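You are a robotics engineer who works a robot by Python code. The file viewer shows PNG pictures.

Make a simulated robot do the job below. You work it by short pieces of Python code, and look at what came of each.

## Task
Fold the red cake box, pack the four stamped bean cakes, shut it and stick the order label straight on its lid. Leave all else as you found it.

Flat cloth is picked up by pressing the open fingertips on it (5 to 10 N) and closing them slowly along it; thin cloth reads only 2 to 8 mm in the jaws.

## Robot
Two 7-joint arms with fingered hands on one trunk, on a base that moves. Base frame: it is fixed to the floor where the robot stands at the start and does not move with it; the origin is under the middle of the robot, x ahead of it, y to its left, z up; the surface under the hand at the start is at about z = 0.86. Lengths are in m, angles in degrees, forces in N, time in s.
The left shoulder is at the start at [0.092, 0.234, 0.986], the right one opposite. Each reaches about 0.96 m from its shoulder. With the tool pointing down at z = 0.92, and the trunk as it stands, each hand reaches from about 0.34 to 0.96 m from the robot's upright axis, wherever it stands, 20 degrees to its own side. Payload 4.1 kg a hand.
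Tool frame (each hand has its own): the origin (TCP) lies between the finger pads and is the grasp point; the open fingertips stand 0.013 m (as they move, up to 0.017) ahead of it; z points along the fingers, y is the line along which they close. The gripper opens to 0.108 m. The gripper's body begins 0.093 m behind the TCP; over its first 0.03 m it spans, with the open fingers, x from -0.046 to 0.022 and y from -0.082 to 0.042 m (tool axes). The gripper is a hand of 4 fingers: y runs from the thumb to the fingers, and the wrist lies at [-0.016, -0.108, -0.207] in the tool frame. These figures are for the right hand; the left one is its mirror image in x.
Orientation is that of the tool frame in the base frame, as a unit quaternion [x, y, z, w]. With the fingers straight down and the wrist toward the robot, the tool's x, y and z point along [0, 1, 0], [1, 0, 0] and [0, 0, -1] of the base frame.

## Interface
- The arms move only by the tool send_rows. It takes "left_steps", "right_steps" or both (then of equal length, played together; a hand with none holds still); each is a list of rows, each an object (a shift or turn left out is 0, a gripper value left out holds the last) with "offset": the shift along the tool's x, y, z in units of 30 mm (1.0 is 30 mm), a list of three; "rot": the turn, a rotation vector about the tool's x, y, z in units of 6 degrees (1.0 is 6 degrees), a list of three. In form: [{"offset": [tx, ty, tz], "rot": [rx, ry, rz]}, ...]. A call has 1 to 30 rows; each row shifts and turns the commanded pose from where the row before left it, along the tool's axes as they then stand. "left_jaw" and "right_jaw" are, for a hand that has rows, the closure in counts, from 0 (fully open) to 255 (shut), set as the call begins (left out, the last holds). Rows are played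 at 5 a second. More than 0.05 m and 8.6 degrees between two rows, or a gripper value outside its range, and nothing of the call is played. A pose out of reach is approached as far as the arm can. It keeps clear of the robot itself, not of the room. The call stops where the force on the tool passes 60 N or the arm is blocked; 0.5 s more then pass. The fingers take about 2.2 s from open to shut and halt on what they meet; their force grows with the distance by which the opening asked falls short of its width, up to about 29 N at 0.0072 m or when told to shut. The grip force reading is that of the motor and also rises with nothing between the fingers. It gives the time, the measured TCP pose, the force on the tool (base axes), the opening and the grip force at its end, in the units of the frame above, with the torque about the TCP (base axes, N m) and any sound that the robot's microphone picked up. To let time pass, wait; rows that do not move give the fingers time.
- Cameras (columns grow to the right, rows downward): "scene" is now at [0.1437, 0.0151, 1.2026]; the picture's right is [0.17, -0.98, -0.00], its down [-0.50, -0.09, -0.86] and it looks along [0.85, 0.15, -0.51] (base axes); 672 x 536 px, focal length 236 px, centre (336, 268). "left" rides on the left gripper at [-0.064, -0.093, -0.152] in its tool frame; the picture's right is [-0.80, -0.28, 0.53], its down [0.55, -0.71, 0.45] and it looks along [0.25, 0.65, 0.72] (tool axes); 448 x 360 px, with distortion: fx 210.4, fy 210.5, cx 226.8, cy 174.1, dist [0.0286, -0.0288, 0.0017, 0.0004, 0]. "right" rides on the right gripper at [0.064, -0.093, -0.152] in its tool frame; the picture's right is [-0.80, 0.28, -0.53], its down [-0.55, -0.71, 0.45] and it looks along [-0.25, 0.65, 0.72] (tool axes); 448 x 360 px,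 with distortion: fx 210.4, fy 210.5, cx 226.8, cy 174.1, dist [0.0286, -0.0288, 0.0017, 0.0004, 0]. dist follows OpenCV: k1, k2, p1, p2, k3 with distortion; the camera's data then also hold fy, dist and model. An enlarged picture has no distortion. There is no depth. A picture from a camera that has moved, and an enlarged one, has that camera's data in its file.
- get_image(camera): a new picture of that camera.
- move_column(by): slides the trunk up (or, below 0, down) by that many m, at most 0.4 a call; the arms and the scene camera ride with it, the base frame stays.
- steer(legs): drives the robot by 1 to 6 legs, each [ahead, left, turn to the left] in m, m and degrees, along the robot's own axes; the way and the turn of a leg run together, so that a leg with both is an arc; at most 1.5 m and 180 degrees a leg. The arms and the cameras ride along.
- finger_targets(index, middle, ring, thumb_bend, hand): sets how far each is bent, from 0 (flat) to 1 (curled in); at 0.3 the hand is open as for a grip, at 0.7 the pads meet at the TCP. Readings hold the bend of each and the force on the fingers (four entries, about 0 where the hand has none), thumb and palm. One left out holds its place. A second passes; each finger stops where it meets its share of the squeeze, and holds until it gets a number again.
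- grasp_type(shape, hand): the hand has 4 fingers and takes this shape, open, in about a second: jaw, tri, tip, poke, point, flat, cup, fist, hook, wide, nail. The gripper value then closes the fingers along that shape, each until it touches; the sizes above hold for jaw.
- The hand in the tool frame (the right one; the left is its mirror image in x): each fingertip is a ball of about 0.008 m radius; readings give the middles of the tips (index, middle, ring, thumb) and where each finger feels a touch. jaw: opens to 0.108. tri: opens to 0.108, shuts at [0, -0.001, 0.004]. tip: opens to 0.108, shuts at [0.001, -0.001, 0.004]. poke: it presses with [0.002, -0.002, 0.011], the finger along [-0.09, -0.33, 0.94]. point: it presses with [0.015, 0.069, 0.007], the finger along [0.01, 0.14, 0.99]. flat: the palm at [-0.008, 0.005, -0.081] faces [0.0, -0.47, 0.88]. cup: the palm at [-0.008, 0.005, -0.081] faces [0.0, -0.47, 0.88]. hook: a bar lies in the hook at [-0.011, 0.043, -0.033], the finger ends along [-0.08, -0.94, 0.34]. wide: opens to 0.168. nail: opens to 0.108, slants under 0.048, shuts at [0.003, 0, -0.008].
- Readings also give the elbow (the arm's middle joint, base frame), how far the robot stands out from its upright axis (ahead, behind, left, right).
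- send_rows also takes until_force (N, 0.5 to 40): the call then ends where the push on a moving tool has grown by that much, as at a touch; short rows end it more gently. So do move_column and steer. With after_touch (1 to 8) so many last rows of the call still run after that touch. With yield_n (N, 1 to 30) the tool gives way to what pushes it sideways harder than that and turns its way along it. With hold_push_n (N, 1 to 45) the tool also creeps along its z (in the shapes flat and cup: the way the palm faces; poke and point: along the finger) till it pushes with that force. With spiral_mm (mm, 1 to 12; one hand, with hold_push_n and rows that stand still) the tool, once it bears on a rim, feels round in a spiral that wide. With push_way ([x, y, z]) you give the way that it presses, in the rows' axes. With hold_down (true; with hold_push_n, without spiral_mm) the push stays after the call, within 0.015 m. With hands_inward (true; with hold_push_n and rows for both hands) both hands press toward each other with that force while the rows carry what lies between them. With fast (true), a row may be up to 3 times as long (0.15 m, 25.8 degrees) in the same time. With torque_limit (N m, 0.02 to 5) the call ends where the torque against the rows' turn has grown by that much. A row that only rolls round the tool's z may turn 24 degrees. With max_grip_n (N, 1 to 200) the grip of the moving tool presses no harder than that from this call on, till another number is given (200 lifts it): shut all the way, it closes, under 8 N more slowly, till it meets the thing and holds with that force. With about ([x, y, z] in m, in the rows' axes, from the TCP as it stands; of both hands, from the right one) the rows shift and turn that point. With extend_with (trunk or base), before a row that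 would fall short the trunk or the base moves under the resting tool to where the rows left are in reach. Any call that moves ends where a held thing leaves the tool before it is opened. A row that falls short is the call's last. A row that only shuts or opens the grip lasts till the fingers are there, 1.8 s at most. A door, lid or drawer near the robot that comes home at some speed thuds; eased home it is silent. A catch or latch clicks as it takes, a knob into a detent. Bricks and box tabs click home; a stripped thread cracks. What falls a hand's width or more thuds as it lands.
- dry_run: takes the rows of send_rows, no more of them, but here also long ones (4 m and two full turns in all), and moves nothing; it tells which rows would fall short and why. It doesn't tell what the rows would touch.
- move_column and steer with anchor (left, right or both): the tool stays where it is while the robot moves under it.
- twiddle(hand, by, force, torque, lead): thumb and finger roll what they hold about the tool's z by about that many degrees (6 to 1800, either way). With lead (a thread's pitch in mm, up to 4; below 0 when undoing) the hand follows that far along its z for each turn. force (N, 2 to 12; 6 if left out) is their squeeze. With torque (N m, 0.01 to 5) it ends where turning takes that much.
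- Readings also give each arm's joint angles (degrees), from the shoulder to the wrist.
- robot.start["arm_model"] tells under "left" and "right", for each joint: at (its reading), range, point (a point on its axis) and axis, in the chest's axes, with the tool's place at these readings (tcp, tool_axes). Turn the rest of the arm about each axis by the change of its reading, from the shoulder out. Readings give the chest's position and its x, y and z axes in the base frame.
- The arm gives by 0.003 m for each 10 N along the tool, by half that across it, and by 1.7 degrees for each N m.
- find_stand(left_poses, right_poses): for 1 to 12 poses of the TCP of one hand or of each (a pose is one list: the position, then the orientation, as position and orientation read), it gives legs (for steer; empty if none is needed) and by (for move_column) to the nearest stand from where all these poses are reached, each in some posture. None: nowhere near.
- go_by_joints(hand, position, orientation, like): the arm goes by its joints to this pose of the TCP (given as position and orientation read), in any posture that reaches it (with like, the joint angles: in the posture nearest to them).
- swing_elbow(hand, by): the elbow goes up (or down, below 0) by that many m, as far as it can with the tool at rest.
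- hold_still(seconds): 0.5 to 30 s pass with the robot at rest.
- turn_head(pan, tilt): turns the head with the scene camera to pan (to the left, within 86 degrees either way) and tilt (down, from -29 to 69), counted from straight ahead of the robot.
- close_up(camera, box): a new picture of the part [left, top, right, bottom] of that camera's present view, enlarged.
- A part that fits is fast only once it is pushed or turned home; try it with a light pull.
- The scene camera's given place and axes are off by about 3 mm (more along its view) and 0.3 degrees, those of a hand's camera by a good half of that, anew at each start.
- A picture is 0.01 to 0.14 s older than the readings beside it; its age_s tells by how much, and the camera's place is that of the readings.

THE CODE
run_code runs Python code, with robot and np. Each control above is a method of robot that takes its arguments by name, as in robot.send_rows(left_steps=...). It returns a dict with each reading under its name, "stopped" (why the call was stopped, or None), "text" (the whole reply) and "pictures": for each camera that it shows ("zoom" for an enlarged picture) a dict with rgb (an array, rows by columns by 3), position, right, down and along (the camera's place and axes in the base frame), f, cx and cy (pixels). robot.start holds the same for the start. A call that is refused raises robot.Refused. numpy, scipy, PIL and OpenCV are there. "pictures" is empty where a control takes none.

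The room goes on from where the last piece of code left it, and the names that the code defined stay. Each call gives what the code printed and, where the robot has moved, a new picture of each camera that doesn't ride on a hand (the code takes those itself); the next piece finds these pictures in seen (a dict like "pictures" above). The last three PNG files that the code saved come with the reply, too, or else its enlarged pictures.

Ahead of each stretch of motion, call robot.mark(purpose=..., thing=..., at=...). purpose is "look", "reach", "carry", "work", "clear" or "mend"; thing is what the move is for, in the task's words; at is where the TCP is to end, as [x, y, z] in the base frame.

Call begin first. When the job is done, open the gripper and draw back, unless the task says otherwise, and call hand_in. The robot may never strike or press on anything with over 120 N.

Request:
begin()

```text
The code runs in /workdir/runs/start0.
time_s: 0.0
left_position: [0.6288, 0.2407, 1.0862]
left_orientation: [0.706, 0.708, -0.002, -0.001]
left_wrist_force: [-0.7, -0.1, -0.6]
left_wrist_torque: [0.01, 0.0, 0.02]
left_width: 0.1075
left_gripper_force: 0.0
left_shape: jaw
left_bend: [0.3, 0.3, 0.3, 0.3]
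left_finger forces: [0.0, 0.0, 0.0, 0.1, 0.0, 0.1]
left_fingertips: [[-0.0083, 0.0609, 0.0032], [0.01, 0.0626, 0.0041], [0.0286, 0.0617, 0.0002], [0.0069, -0.0608, 0.0016]]
left_joint angles: [82.3, 55.9, -26.7, 108.0, 71.9, -115.5, 56.3]
left_elbow: [0.4005, 0.4556, 1.0382]
right_position: [0.5132, -0.2899, 1.1531]
right_orientation: [0.706, 0.708, -0.001, -0.001]
right_wrist_force: [-0.3, 0.2, 0.4]
right_wrist_torque: [-0.03, 0.01, -0.07]
right_width: 0.1075
right_gripper_force: 0.1
right_shape: jaw
right_bend: [0.3, 0.3, 0.3, 0.3]
right_finger forces: [0.0, 0.0, 0.0, 0.0, 0.1, 0.0]
right_fingertips: [[0.0098, 0.0615, 0.0036], [-0.0101, 0.0614, 0.0039], [-0.0279, 0.0619, 0.0002], [-0.0068, -0.0611, 0.0024]]
right_joint angles: [95.4, 75.4, -31.9, 93.1, -93.6, 113.1, -141.7]
right_elbow: [0.3051, -0.5221, 1.1299]
trunk travel left (down, up): [-0.475, 0.465]
robot x, y, heading: [-0.0001, -0.0026, 0.1]
stands out: [0.712, 0.289, 0.539, 0.603]
chest position: [0.0037, 0.0001, 0.9681]
chest axes: [[1.0, 0.0, -0.004], [0.0, 1.0, 0.0004], [0.004, -0.0004, 1.0]]
head pan, tilt: [9.9, 30.5]
at 0 s; pictures: scene
```

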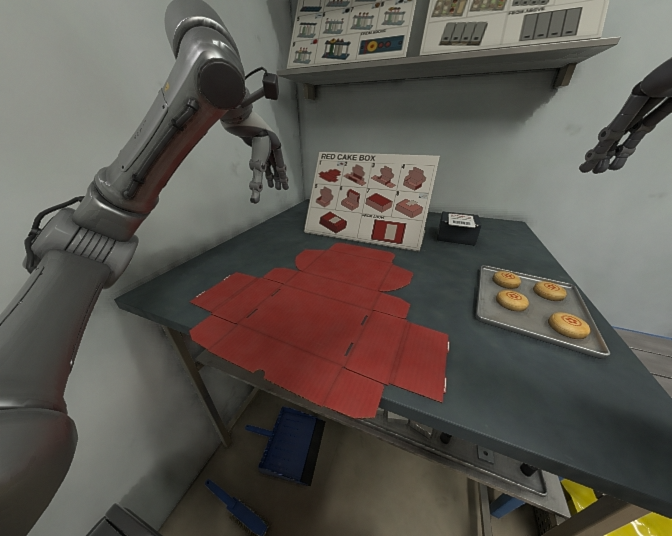

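```python
from PIL import Image
import cv2
print(robot.start.keys())
r=robot.close_up(camera='scene',box=[295,140,445,260])
Image.fromarray(r['pictures']['zoom']['rgb']).save('a.png')
print(r['pictures']['zoom']['rgb'].shape, r['text'])
r=robot.close_up(camera='scene',box=[180,225,460,435])
Image.fromarray(r['pictures']['zoom']['rgb']).save('b.png')
r=robot.close_up(camera='scene',box=[420,195,630,365])
Image.fromarray(r['pictures']['zoom']['rgb']).save('c.png')
print(robot.start['arm_model'])
```

```text
dict_keys(['stopped', 'text', 'time_s', 'left_position', 'left_orientation', 'left_wrist_force', 'left_wrist_torque', 'left_width', 'left_gripper_force', 'left_shape', 'left_bend', 'left_finger forces', 'left_fingertips', 'left_joint angles', 'left_elbow', 'right_position', 'right_orientation', 'right_wrist_force', 'right_wrist_torque', 'right_width', 'right_gripper_force', 'right_shape', 'right_bend', 'right_finger forces', 'right_fingertips', 'right_joint angles', 'right_elbow', 'trunk travel left (down, up)', 'robot x, y, heading', 'stands out', 'chest position', 'chest axes', 'head pan, tilt', 'pictures', 'arm_model'])
(536, 672, 3) 4.47 times; it has an f, cx and cy of its own
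{'left': {'at': [82.31, 55.93, -26.74, 107.99, 71.94, -115.45, 56.34], 'range': [[-66.0, 170.0], [-23.0, 147.0], [-147.0, 147.0], [2.0, 144.0], [-164.0, 164.0], [-115.0, 115.0], [-172.0, 172.0]], 'point': [[0.0661, 0.166, 0.0005], [0.0876, 0.234, 0.0186], [0.1763, 0.3062, 0.0287], [0.3959, 0.4563, 0.0746], [0.4375, 0.3901, 0.1524], [0.5115, 0.2577, 0.3302], [0.5448, 0.2577, 0.2865]], 'axis': [[0.0012, -0.9554, -0.2952], [0.13, -0.2925, 0.9474], [-0.7727, -0.6287, -0.0881], [0.4964, -0.5119, -0.7011], [-0.1377, 0.751, -0.6458], [-0.661, -0.5553, -0.5048], [-0.6069, -0.0001, 0.7948]], 'slides': [False, False, False, False, False, False, False], 'tcp': [0.621, 0.2415, 0.124], 'tool_axes': [[-0.001, 1.0, -0.0006], [1.0, 0.001, 0.0064], [0.0064, -0.0006, -1.0]]}, 'right': {'at': [95.4, 75.44, -31.86, 93.11, -93.58, 113.1, -141.68], 'range': [[-66.0, 170.0], [-23.0, 147.0], [-147.0, 147.0], [2.0, 144.0], [-164.0, 164.0], [-115.0, 115.0], [-172.0, 172.0]], 'point': [[0.0661, -0.1653, 0.0006], [0.0877, -0.2319, 0.0235], [0.1477, -0.3235, 0.058], [0.2993, -0.5206, 0.1629], [0.3517, -0.4846, 0.2529], [0.3948, -0.3054, 0.3967], [0.4282, -0.3054, 0.353]], 'axis': [[-0.0012, -0.9552, 0.2959], [0.0979, -0.2945, -0.9506], [0.5227, -0.7977, 0.301], [-0.771, -0.2915, 0.5662], [0.335, 0.5705, 0.7499], [-0.4925, 0.7845, -0.3769], [0.6075, -0.0003, -0.7944]], 'slides': [False, False, False, False, False, False, False], 'tcp': [0.5045, -0.2892, 0.1905], 'tool_axes': [[0.0, 1.0, -0.0004], [1.0, 0.0, 0.0071], [0.0071, -0.0003, -1.0]]}}
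at 0 s; pictures: a.png, b.png, c.png
```

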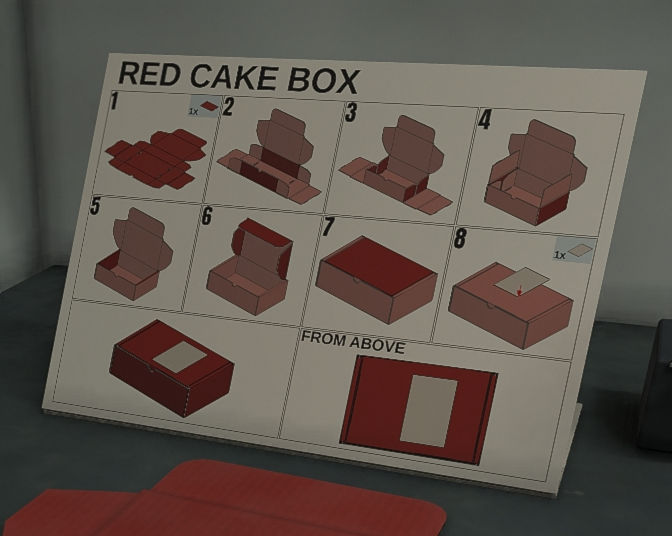

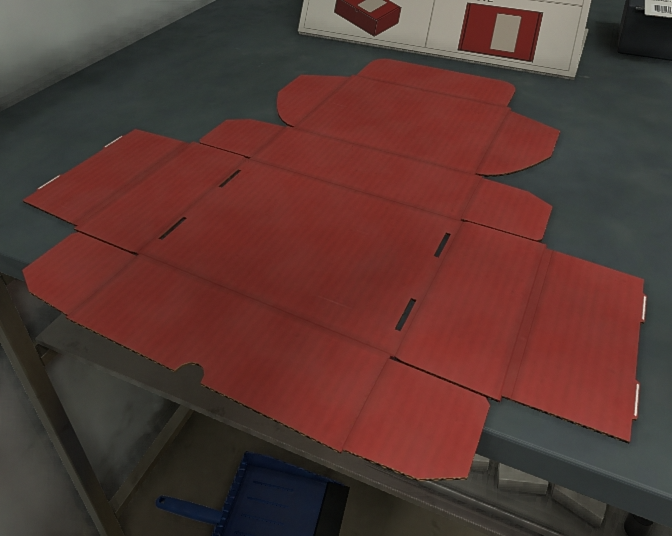

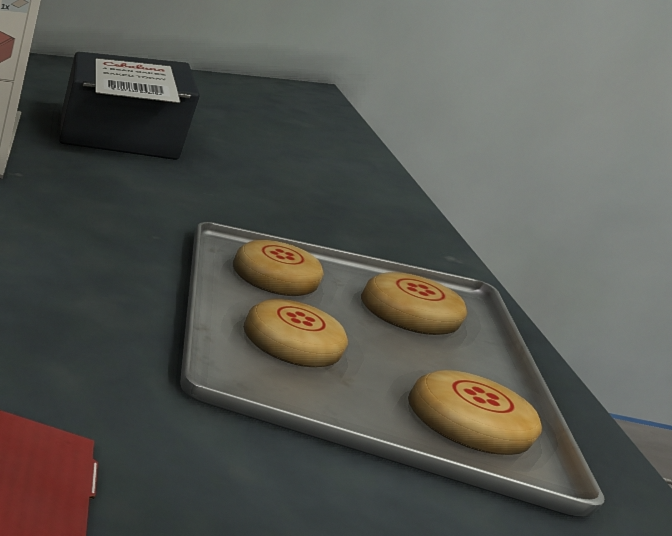

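```python
def save(p,name,scale=1):
    im=Image.fromarray(p['rgb'])
    if scale!=1: im=im.resize((int(im.width*scale),int(im.height*scale)),Image.LANCZOS)
    im.save(name)
def zoom(box,name=None,cam='scene',scale=1):
    r=robot.close_up(camera=cam,box=list(box))
    p=r['pictures']['zoom']
    if name: save(p,name,scale)
    return p
zoom([315,155,385,200],'a.png',scale=1.5)
zoom([368,158,438,203],'b.png',scale=1.5)
zoom([305,180,405,222],'c.png',scale=1.5)
```

```text
at 0 s; pictures: a.png, b.png, c.png
```

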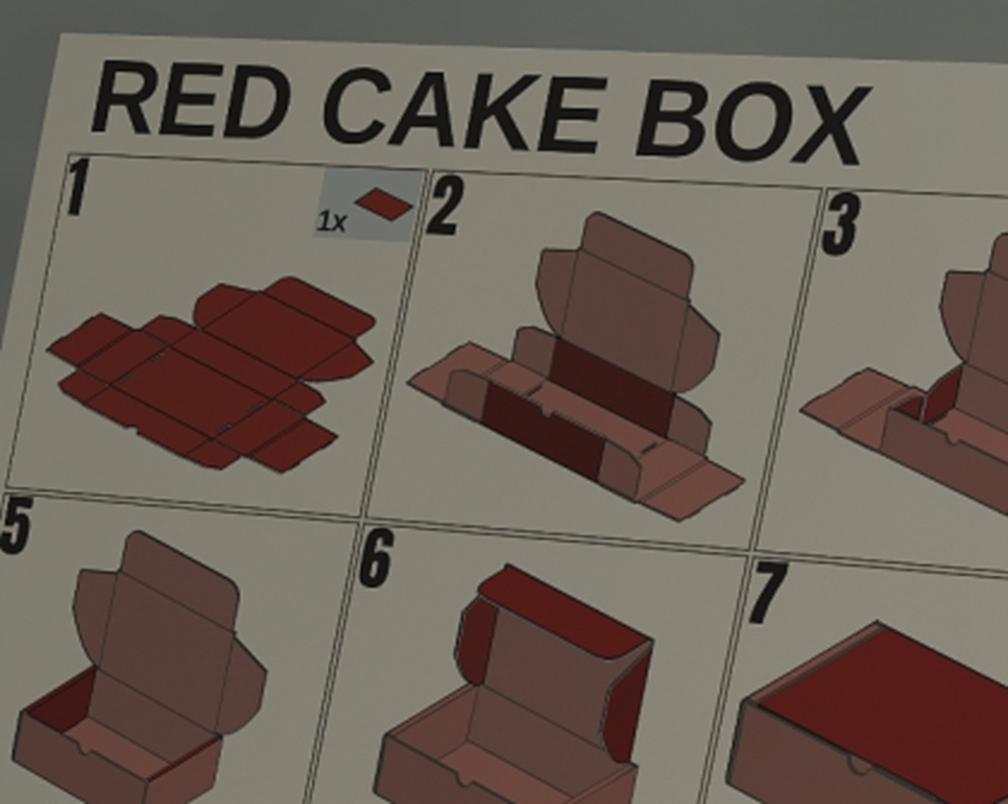

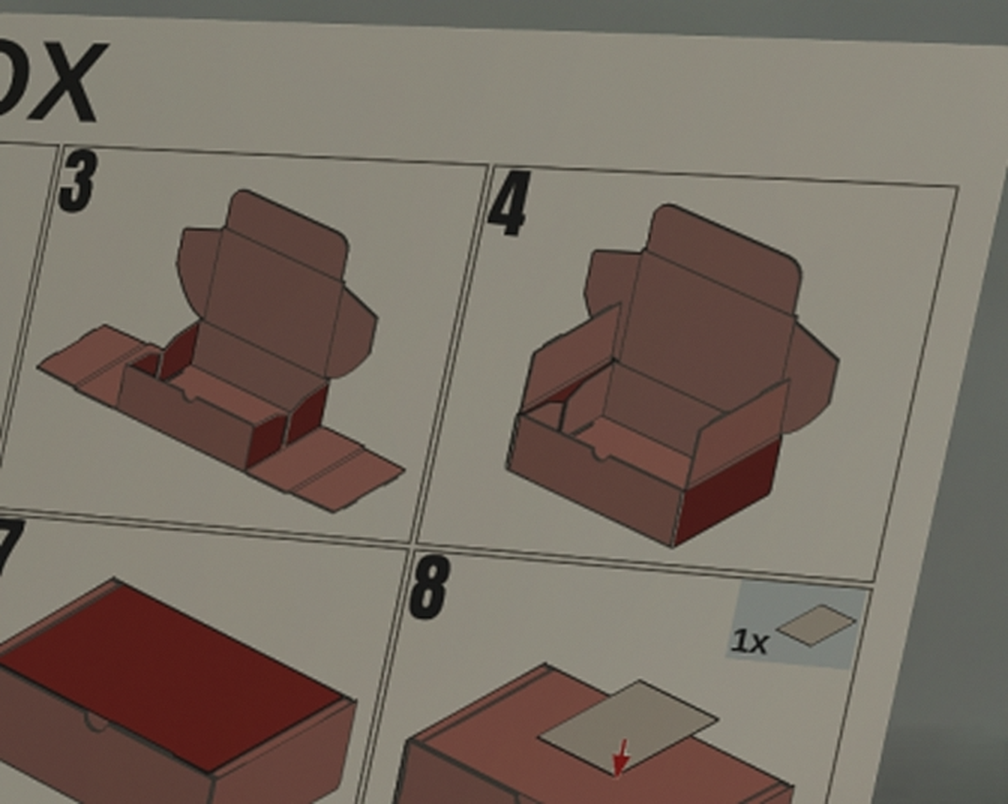

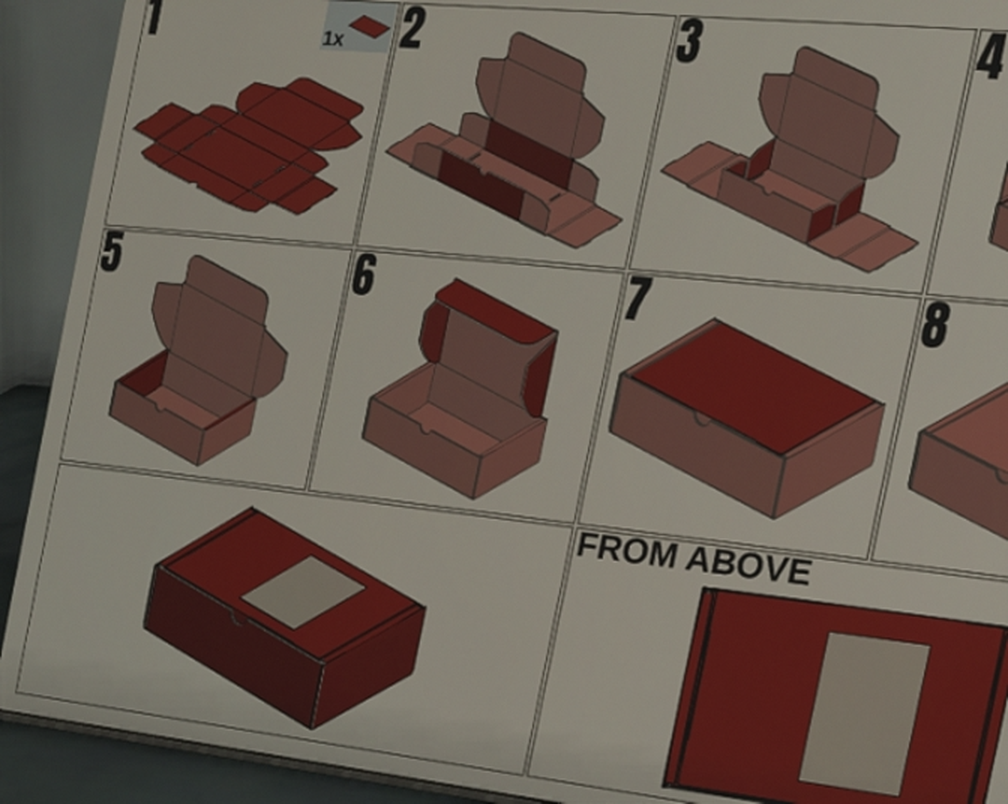

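```python
def img(cam,name=None,scale=1):
    r=robot.get_image(camera=cam)
    p=r['pictures'][cam]
    if name: save(p,name,scale)
    return p
pl0=img('left','a.png',2); pr0=img('right','b.png',2)
print({k:v for k,v in pl0.items() if k!='rgb'})
ps0=img('scene')
print({k:v for k,v in ps0.items() if k!='rgb'})
```

```text
{'position': array([0.5361, 0.177 , 1.2406]), 'right': array([-0.2835, -0.7981, -0.5317]), 'down': array([-0.7074,  0.5484, -0.4461]), 'along': array([ 0.6476,  0.2497, -0.72  ]), 'f': 210.4, 'cx': 226.8, 'cy': 174.1, 'fy': 210.5, 'dist': array([ 0.0286, -0.0288,  0.0017,  0.0004,  0.    ]), 'model': 'radial', 'age_s': 0.03}
{'position': array([0.1437, 0.0151, 1.2026]), 'right': array([ 0.1723, -0.985 , -0.001 ]), 'down': array([-0.5037, -0.0872, -0.8595]), 'along': array([ 0.8465,  0.1486, -0.5112]), 'f': 235.7, 'cx': 336.0, 'cy': 268.0, 'age_s': 0.049}
at 0 s; pictures: a.png, b.png
```

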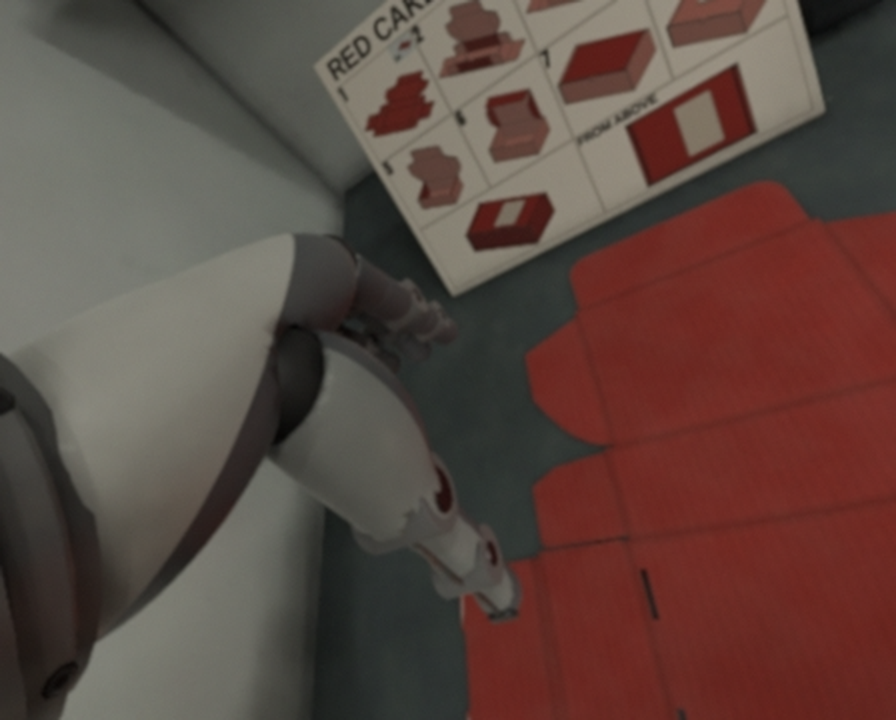

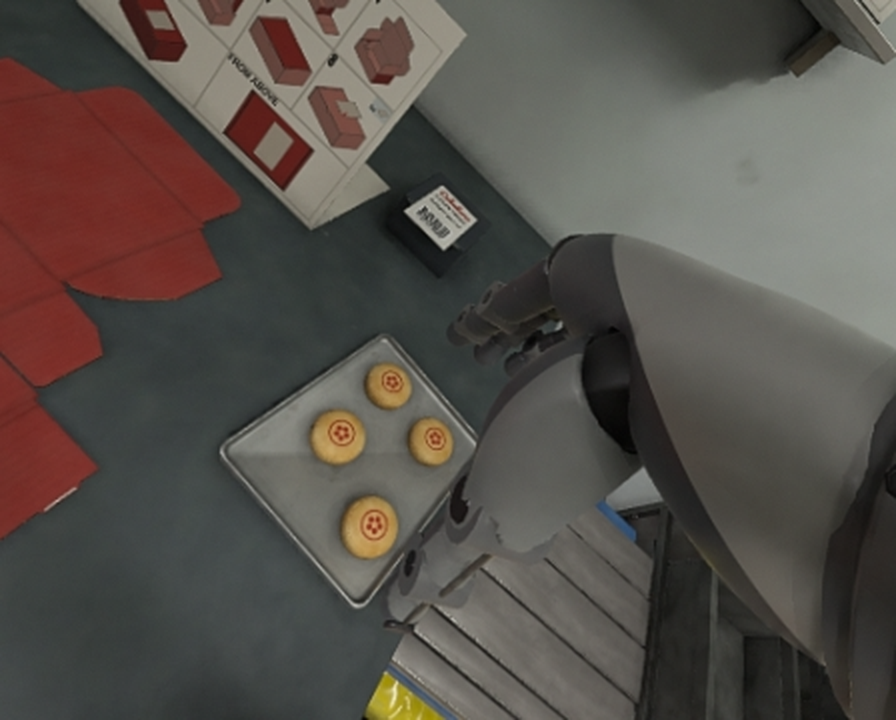

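```python
from scipy.spatial.transform import Rotation as R, Slerp
from PIL import ImageDraw
def proj(p,P):
    P=np.asarray(P,float); d=P-p['position']
    x=d@p['right']; y=d@p['down']; z=d@p['along']
    x=x/z; y=y/z
    if 'dist' in p and p['dist'] is not None:
        k1,k2,p1,p2,k3=p['dist']; r2=x*x+y*y
        f=1+k1*r2+k2*r2*r2+k3*r2**3
        x,y=x*f+2*p1*x*y+p2*(r2+2*x*x), y*f+p1*(r2+2*y*y)+2*p2*x*y
    return np.stack([p['cx']+p['f']*x,p['cy']+p.get('fy',p['f'])*y],-1)
def ray(p,u,v):
    if 'dist' in p and p['dist'] is not None:
        K=np.array([[p['f'],0,p['cx']],[0,p.get('fy',p['f']),p['cy']],[0,0,1]])
        x,y=cv2.undistortPoints(np.array([[[u,v]]],float),K,np.array(p['dist']))[0,0]
    else:
        x=(u-p['cx'])/p['f']; y=(v-p['cy'])/p['f']
    d=x*p['right']+y*p['down']+p['along']
    return np.array(p['position']),d/np.linalg.norm(d)
def onz(p,u,v,z):
    o,d=ray(p,u,v); return o+d*(z-o[2])/d[2]
def tri(obs):
    A=np.zeros((3,3));b=np.zeros(3)
    for p,u,v in obs:
        o,d=ray(p,u,v); M=np.eye(3)-np.outer(d,d); A+=M; b+=M@o
    X=np.linalg.solve(A,b)
    return X,[np.linalg.norm(np.cross(X-ray(p,u,v)[0],ray(p,u,v)[1])) for p,u,v in obs]
def ortho(ps,z,x0,x1,y0,y1,res=0.001,name=None,grid=0.05):
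    H=int(round((x1-x0)/res));W=int(round((y1-y0)/res))
    X=x1-(np.arange(H)+.5)*res; Y=y1-(np.arange(W)+.5)*res
    G=np.stack(list(np.meshgrid(X,Y,indexing='ij'))+[np.full((H,W),z)],-1)
    out=np.zeros((H,W,3),np.uint8)
    if isinstance(ps,dict): ps=[ps]
    for p in ps:
        uv=proj(p,G).astype(np.float32)-0.5
        im=cv2.remap(p['rgb'],uv[...,0],uv[...,1],cv2.INTER_CUBIC)
        h,w=p['rgb'].shape[:2]
        m=(uv[...,0]>1)&(uv[...,0]<w-2)&(uv[...,1]>1)&(uv[...,1]<h-2)&(((G-p['position'])@p['along'])>0.02)
        out[m]=im[m]
    im=Image.fromarray(out); d=ImageDraw.Draw(im)
    if grid:
        for x in np.arange(np.ceil(x0/grid)*grid,x1,grid):
            r=(x1-x)/res; d.line([(0,r),(8,r)],fill=(255,255,0)); d.text((10,r-5),'%.2f'%x,fill=(255,255,0))
            for y in np.arange(np.ceil(y0/grid)*grid,y1,grid):
                c=(y1-y)/res; d.line([(c-2,r),(c+2,r)],fill=(0,255,255)); d.line([(c,r-2),(c,r+2)],fill=(0,255,255))
        for y in np.arange(np.ceil(y0/grid)*grid,y1,grid):
            c=(y1-y)/res; d.line([(c,0),(c,8)],fill=(255,255,0)); d.text((c-12,10),'%.2f'%y,fill=(255,255,0))
    if name: im.save(name)
    return im
Z0=[zoom(b) for b in ([180,225,460,435],[180,255,320,367],[300,240,440,352],[230,310,370,422],[330,310,470,422],[250,230,390,342])]
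ortho([ps0]+Z0,0.862,0.3,1.05,-0.5,0.55,0.001,'a.png')
ortho(pl0,0.862,0.3,1.05,-0.5,0.55,0.001,'b.png')
ortho(pr0,0.862,0.3,1.05,-0.5,0.55,0.001,'c.png')
```

```text
at 0 s; pictures: a.png, b.png, c.png
```

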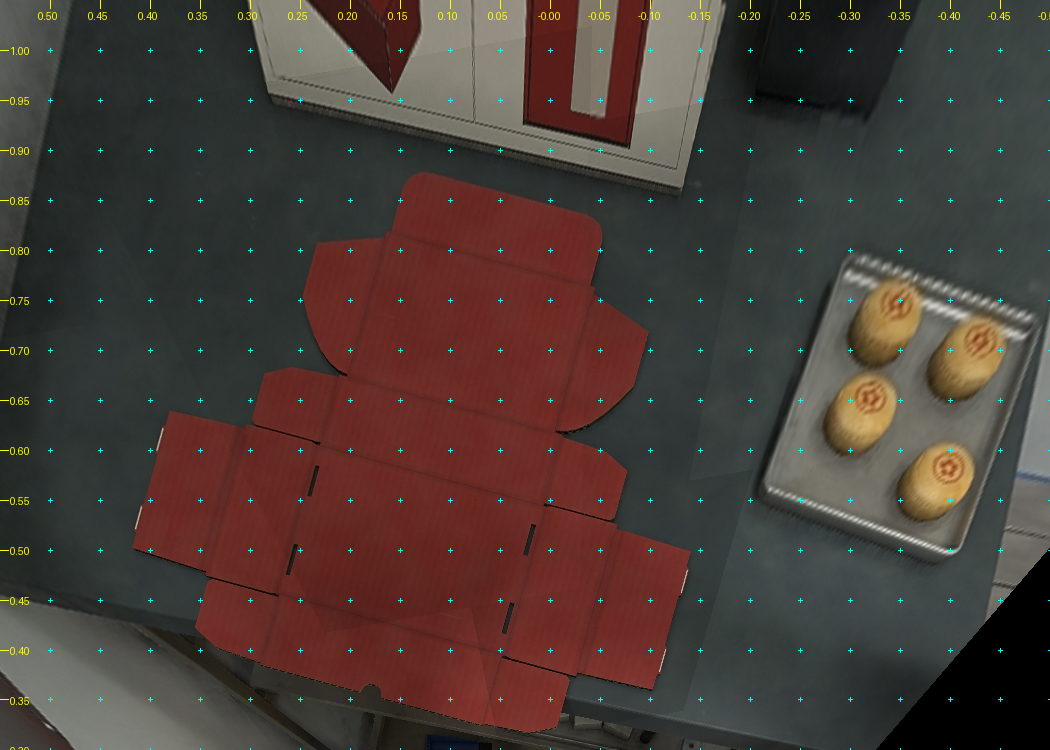

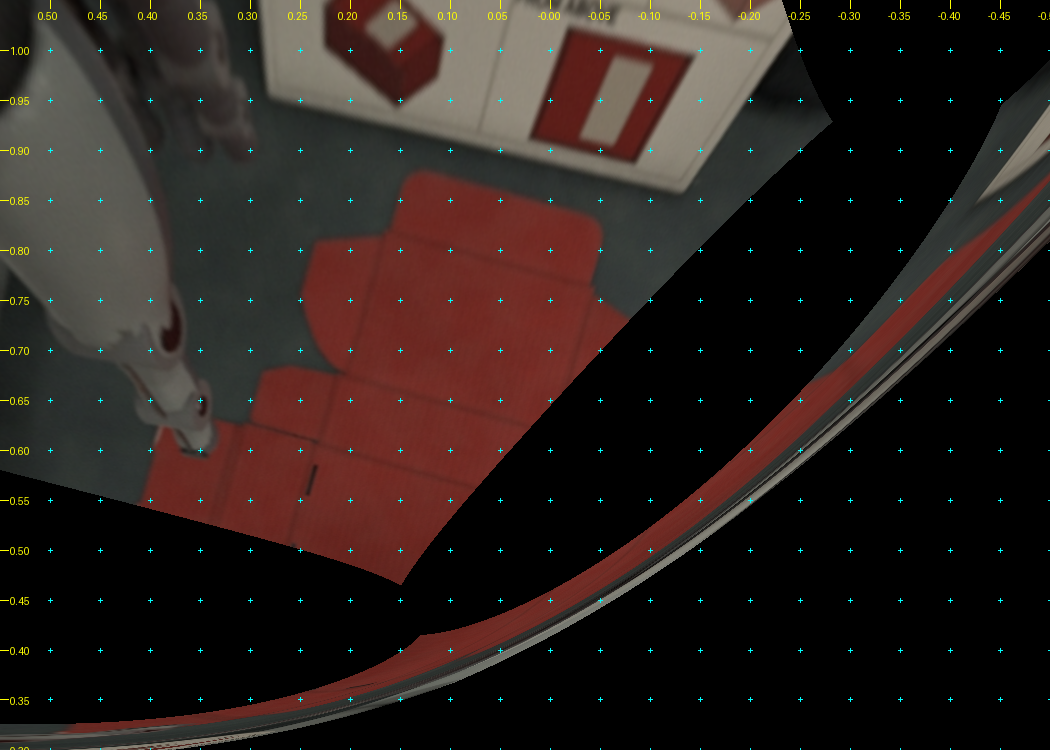

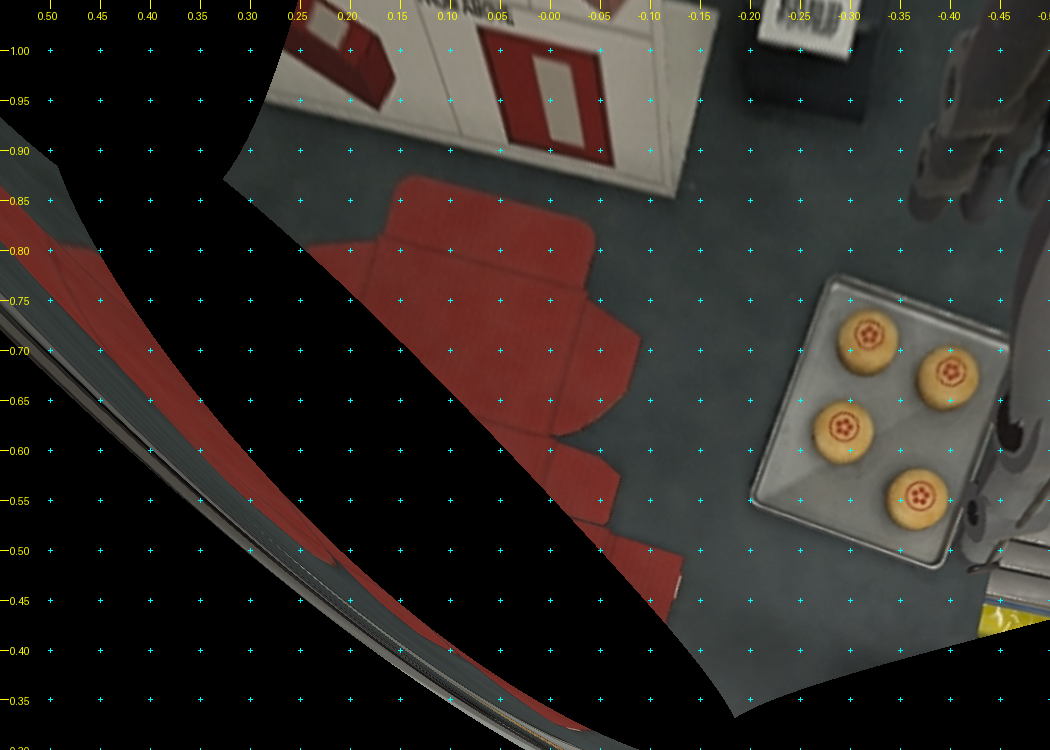

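```python
def frame(cx,cy,deg,z=0.0):
    T=np.eye(4); T[:3,:3]=R.from_euler('z',deg,degrees=True).as_matrix(); T[:3,3]=[cx,cy,z]; return T
def inframe(p,T):
    q=dict(p); Rm=T[:3,:3]
    q['position']=Rm.T@(np.array(p['position'])-T[:3,3])
    for k in('right','down','along'): q[k]=Rm.T@np.array(p[k])
    return q
B=frame(0.500,0.1388,-15.2)
Z1=[zoom([x,y,x+112,y+89]) for y in (235,290,345) for x in (180,270,360)]
ortho([inframe(p,B) for p in [ps0]+Z1],0.862,-0.17,0.40,-0.3,0.3,0.0005,'a.png')
ortho([inframe(p,B) for p in [ps0]+Z1],0.862,-0.17,0.17,-0.28,0.0,0.0003,'b.png',grid=0.02)
ortho([inframe(p,B) for p in [ps0]+Z1],0.862,-0.17,0.17,0.0,0.28,0.0003,'c.png',grid=0.02)
```

```text
at 0 s; pictures: a.png, b.png, c.png
```

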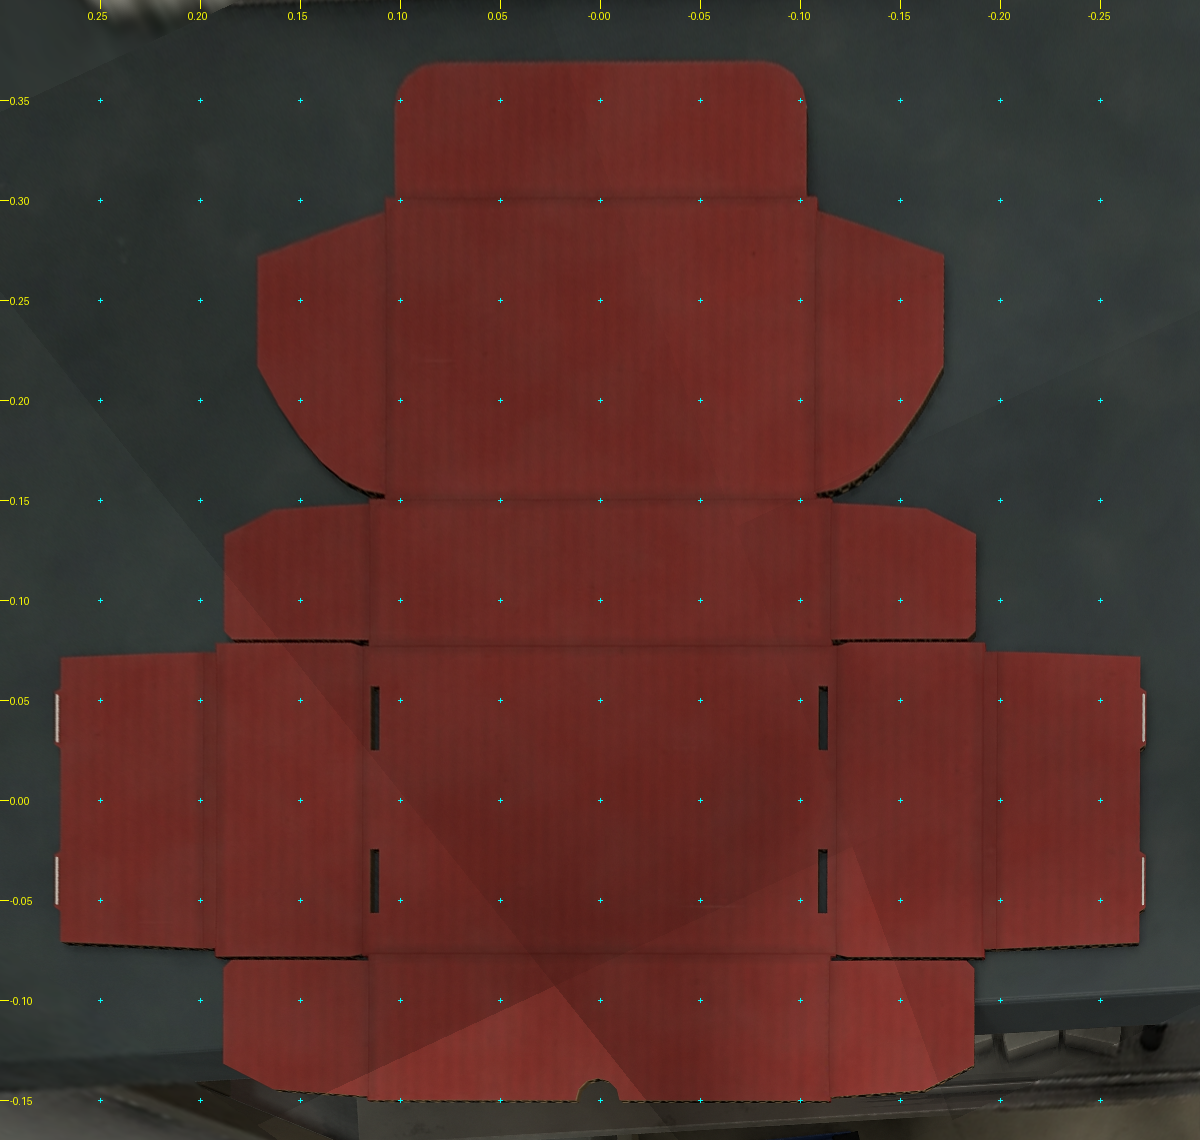

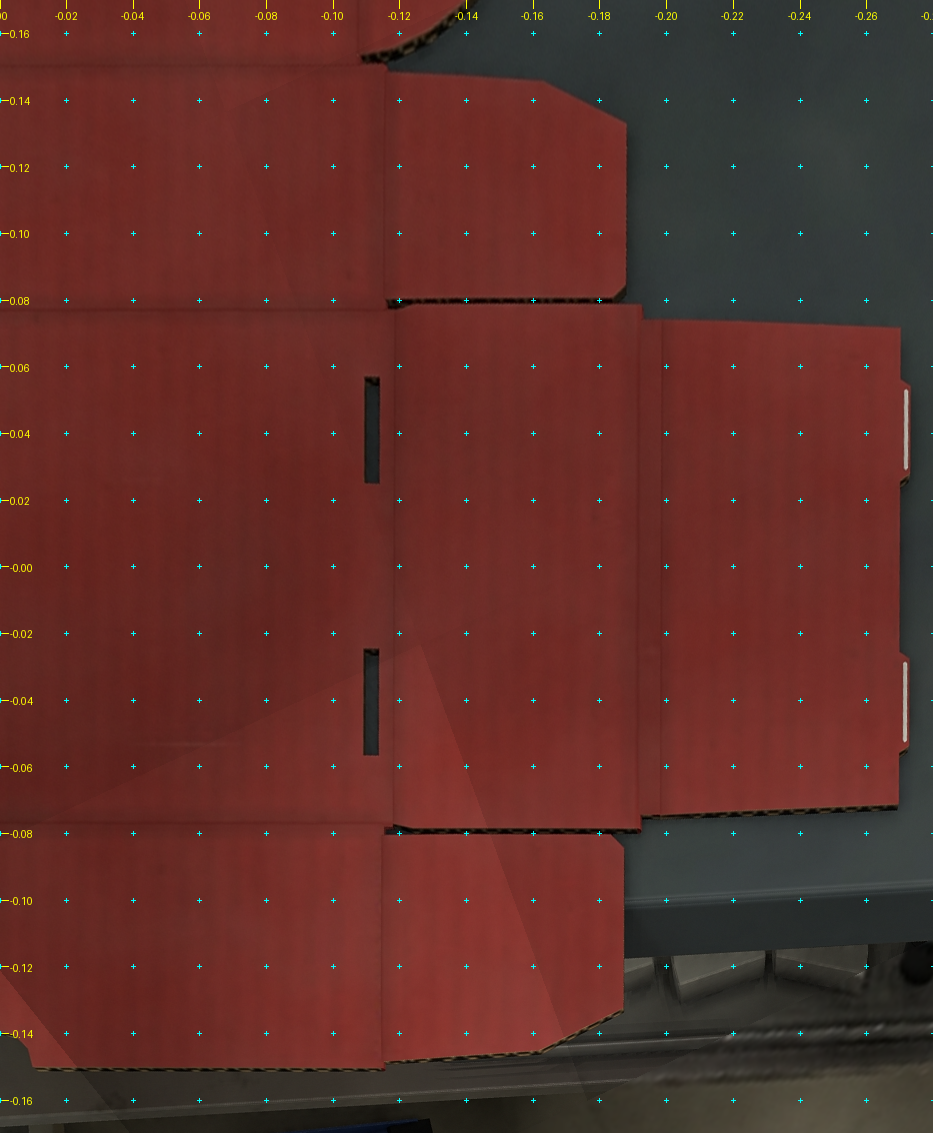

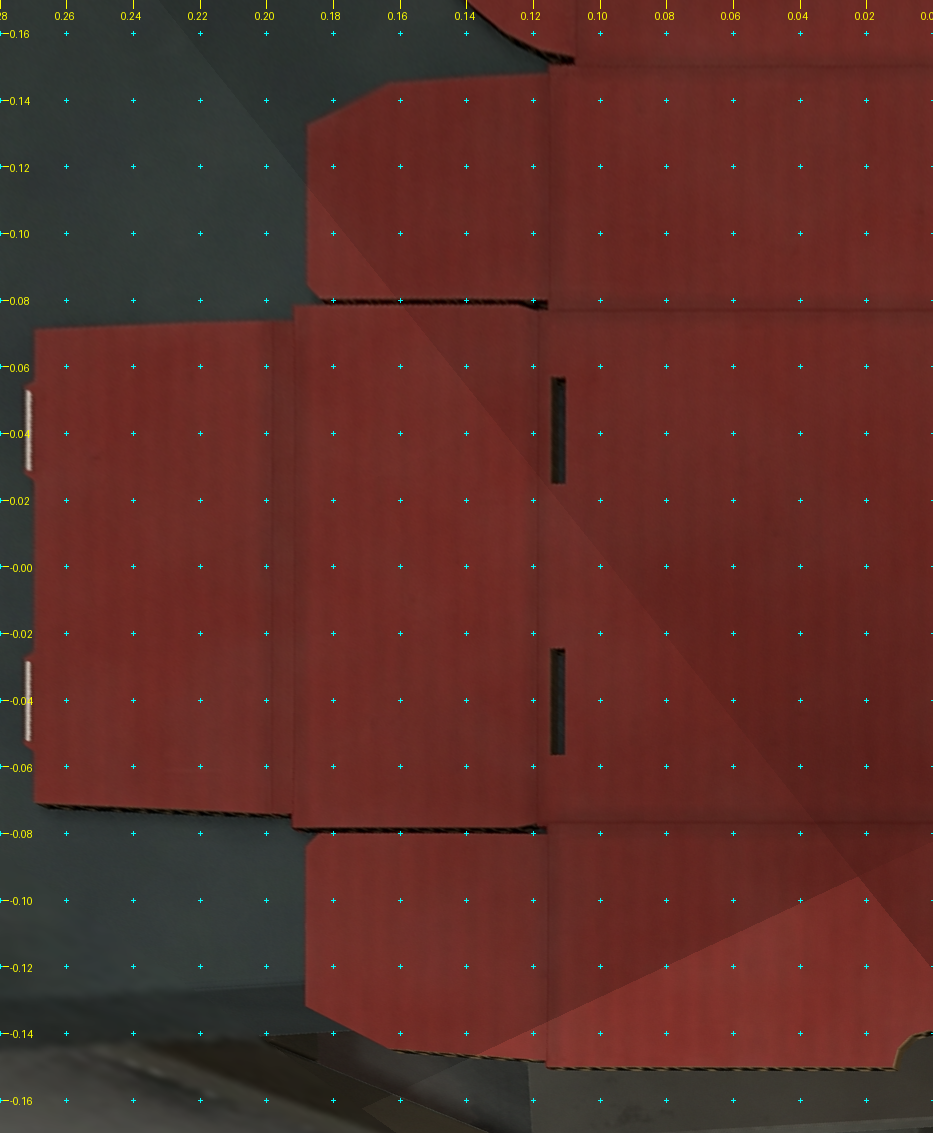

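```python
zoom([205,95,335,210],'a.png')
zoom([560,60,672,180],'b.png')
zoom([170,240,280,330],'c.png',cam='right')
Bi=np.linalg.inv(B)
def tobox(P): return (Bi@np.append(P,1))[:3]
for uv in [(150,512),(200,465),(228,437)]:
    print('floor/wall',tobox(onz(ps0,*uv,0)))
for uv in [(115,299),(305,201),(525,222),(672,380),(672,490),(400,405)]:
    print('table',onz(ps0,*uv,0.86),tobox(onz(ps0,*uv,0.86)))
print(tobox([0,0,0]))
```

```text
floor/wall [-0.34285052  0.52239968  0.        ]
floor/wall [-1.68724284e-01  4.79053183e-01 -2.22044605e-16]
floor/wall [-0.04328052  0.45430088  0.        ]
table [0.48376679 0.59811266 0.86      ] [-0.13609213  0.43898812  0.86      ]
table [1.38570356 0.40418158 0.86      ] [0.78513837 0.48831949 0.86      ]
table [ 1.22144665 -0.60611244  0.86      ] [ 0.89151589 -0.52969728  0.86      ]
table [ 0.4609054  -0.46734217  0.86      ] [ 0.12119698 -0.59518737  0.86      ]
table [ 0.30375794 -0.33152207  0.86      ] [-0.06606347 -0.5053211   0.86      ]
table [ 0.34718568 -0.04235053  0.86      ] [-0.09997263 -0.21487951  0.86      ]
[-0.44611639 -0.26503888  0.        ]
at 0 s; pictures: a.png, b.png, c.png
```

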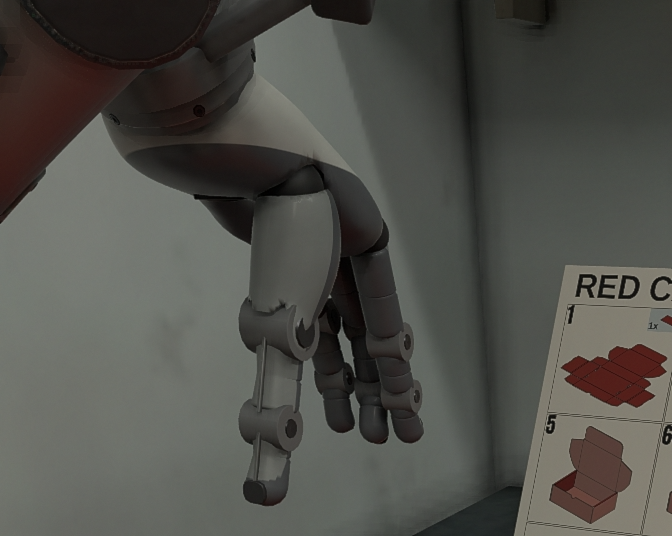

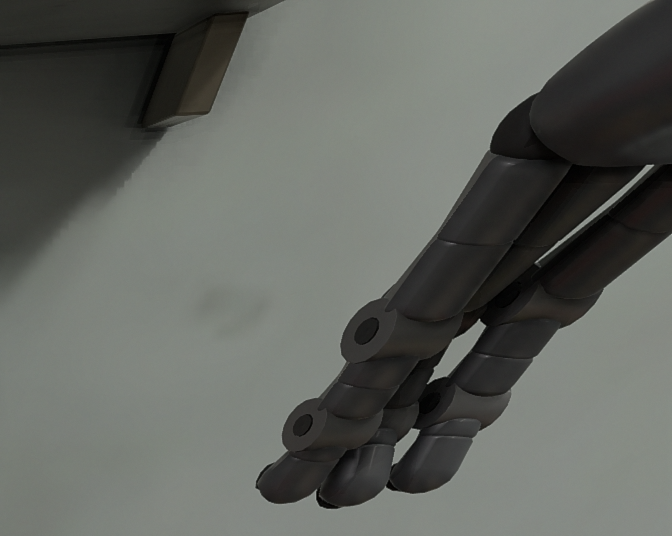

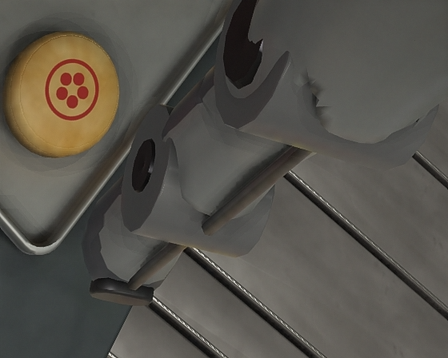

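```python
za=zoom([60,270,380,536],'a.png',scale=1.5)
zb=zoom([330,330,672,536],'b.png',scale=1.5)
zc=zoom([425,200,495,256],'c.png',scale=1.5)
```

```text
at 0 s; pictures: a.png, b.png, c.png
```

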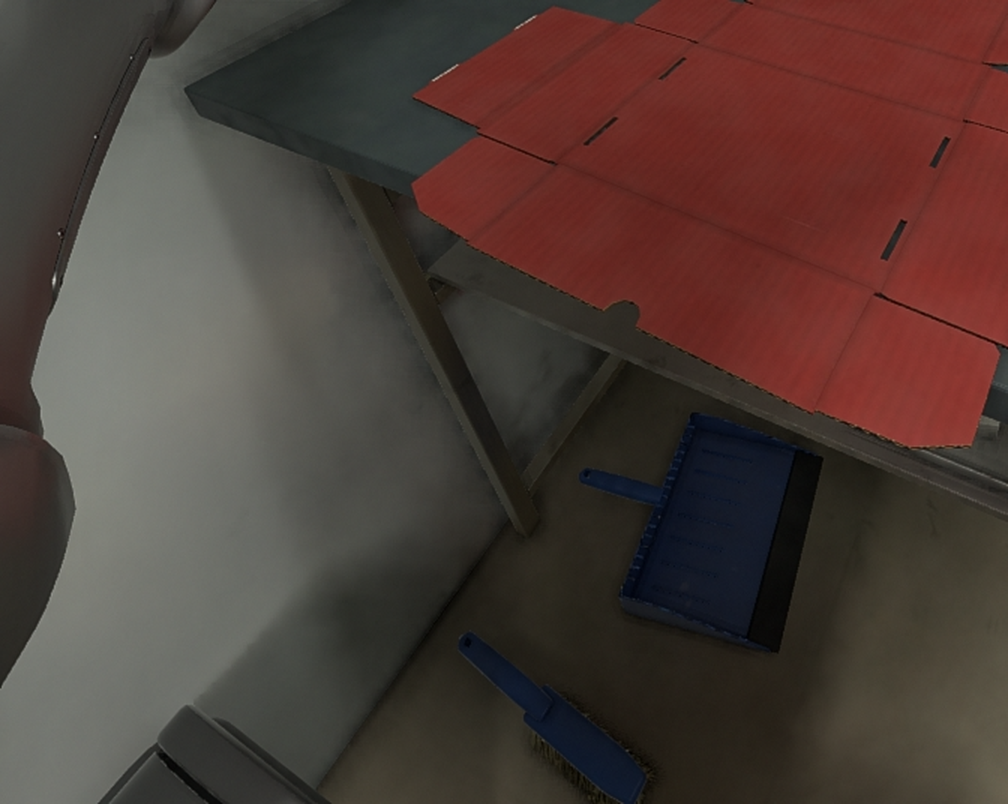

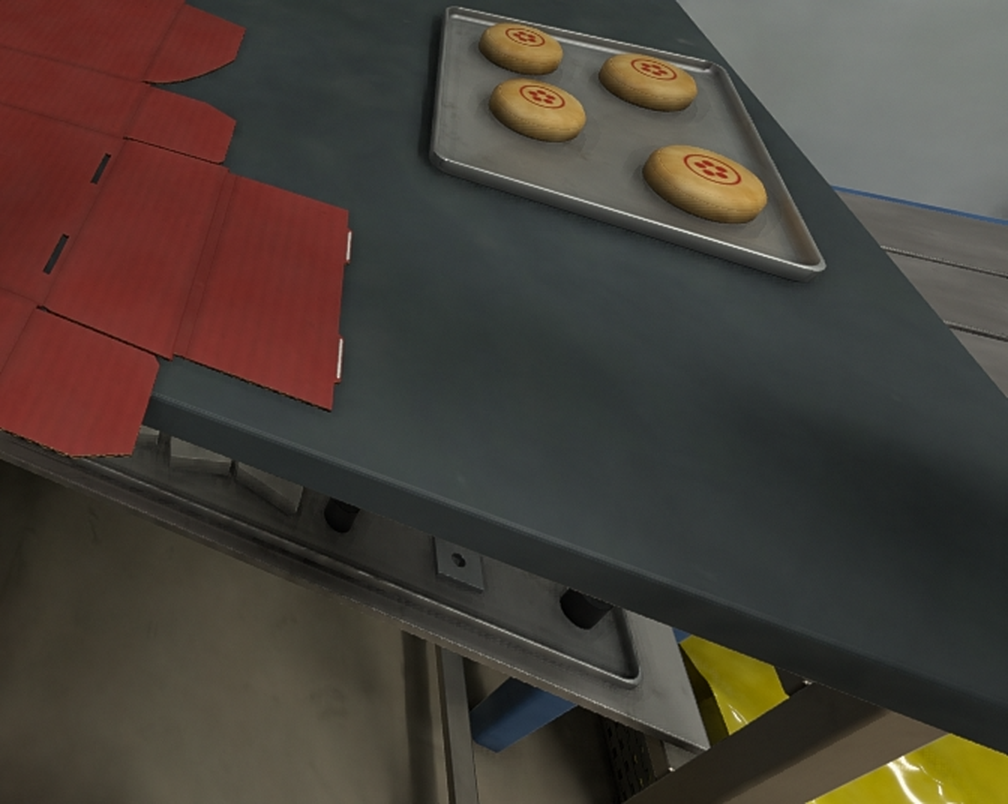

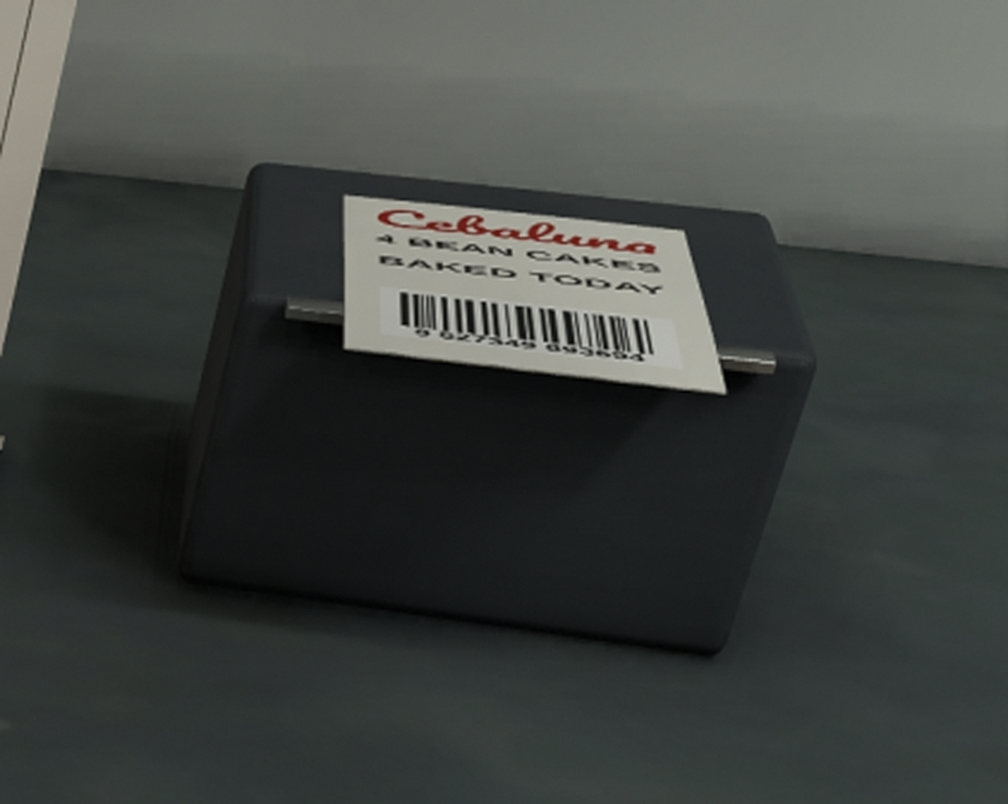

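```python
for uv in [(322,785),(420,635),(505,522)]:
    P=onz(za,uv[0]/1.5,uv[1]/1.5,0); print('floor/wall',P.round(3),tobox(P).round(3))
for uv in [(186,90),(330,5)]:
    P=onz(za,uv[0]/1.5,uv[1]/1.5,0.86); print('tbl',P.round(3),tobox(P).round(3))
P=onz(za,528/1.5,535/1.5,0); print('leg',P.round(3),tobox(P).round(3))
np.set_printoptions(precision=4,suppress=True,linewidth=160)
AM=robot.start['arm_model']
def fk(hand,q,chest=None):
    m=AM[hand]; T=np.eye(4); pts=[];axs=[]
    for i in range(7):
        a=np.array(m['axis'][i]); a/=np.linalg.norm(a); p=np.array(m['point'][i])
        pts.append(T[:3,:3]@p+T[:3,3]); axs.append(T[:3,:3]@a)
        Ri=R.from_rotvec(a*np.radians(q[i]-m['at'][i])).as_matrix()
        Ti=np.eye(4); Ti[:3,:3]=Ri; Ti[:3,3]=p-Ri@p
        T=T@Ti
    E=np.eye(4); E[:3,:3]=np.array(m['tool_axes']).T; E[:3,3]=m['tcp']
    T=T@E; pts=np.array(pts); axs=np.array(axs)
    if chest is not None:
        T=chest@T; pts=pts@chest[:3,:3].T+chest[:3,3]; axs=axs@chest[:3,:3].T
    return T,pts,axs
def chestT(r):
    C=np.eye(4); C[:3,:3]=np.array(r['chest axes']).T; C[:3,3]=r['chest position']; return C
S=robot.start
for h in('left','right'):
    T,pts,_=fk(h,S[h+'_joint angles'],chestT(S)); print(T,pts)
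r=robot.dry_run(left_steps=[{'offset':[0,0,5]}]); print(r)
```

```text
floor/wall [0.274 0.662 0.   ] [-0.356  0.446  0.   ]
floor/wall [0.414 0.644 0.   ] [-0.216  0.464  0.   ]
floor/wall [0.551 0.61  0.   ] [-0.074  0.468  0.   ]
tbl [0.481 0.596 0.86 ] [-0.138  0.436  0.86 ]
tbl [0.609 0.586 0.86 ] [-0.012  0.46   0.86 ]
leg [0.542 0.567 0.   ] [-0.072  0.424  0.   ]
[[-0.0007  1.      0.0026  0.6251]
 [ 1.      0.0007  0.0004  0.2416]
 [ 0.0004  0.0026 -1.      1.0898]
 [ 0.      0.      0.      1.    ]] [[0.0698 0.1661 0.9684]
 [0.0914 0.2341 0.9864]
 [0.1801 0.3063 0.9962]
 [0.4    0.4562 1.0412]
 [0.4419 0.39   1.1188]
 [0.5164 0.2576 1.2964]
 [0.5496 0.2577 1.2526]]
[[-0.0004  1.      0.0025  0.5092]
 [ 1.      0.0004 -0.0005 -0.289 ]
 [-0.0006  0.0025 -1.      1.1562]
 [ 0.      0.      0.      1.    ]] [[ 0.0698 -0.1652  0.9684]
 [ 0.0915 -0.2318  0.9912]
 [ 0.1517 -0.3234  1.0254]
 [ 0.3039 -0.5204  1.1296]
 [ 0.3567 -0.4844  1.2193]
 [ 0.4005 -0.3052  1.3629]
 [ 0.4337 -0.3052  1.3191]]
{'stopped': None, 'text': 'every row is in reach\nleft fingertips at the last pose, as now bent (base frame): [[0.689, 0.232, 0.934], [0.69, 0.251, 0.934], [0.69, 0.269, 0.938], [0.567, 0.248, 0.936]]', 'every row is in reach': '', 'left fingertips at the last pose, as now bent (base frame)': [[0.689, 0.232, 0.934], [0.69, 0.251, 0.934], [0.69, 0.269, 0.938], [0.567, 0.248, 0.936]], 'pictures': {}}
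at 0 s; pictures: scene
```

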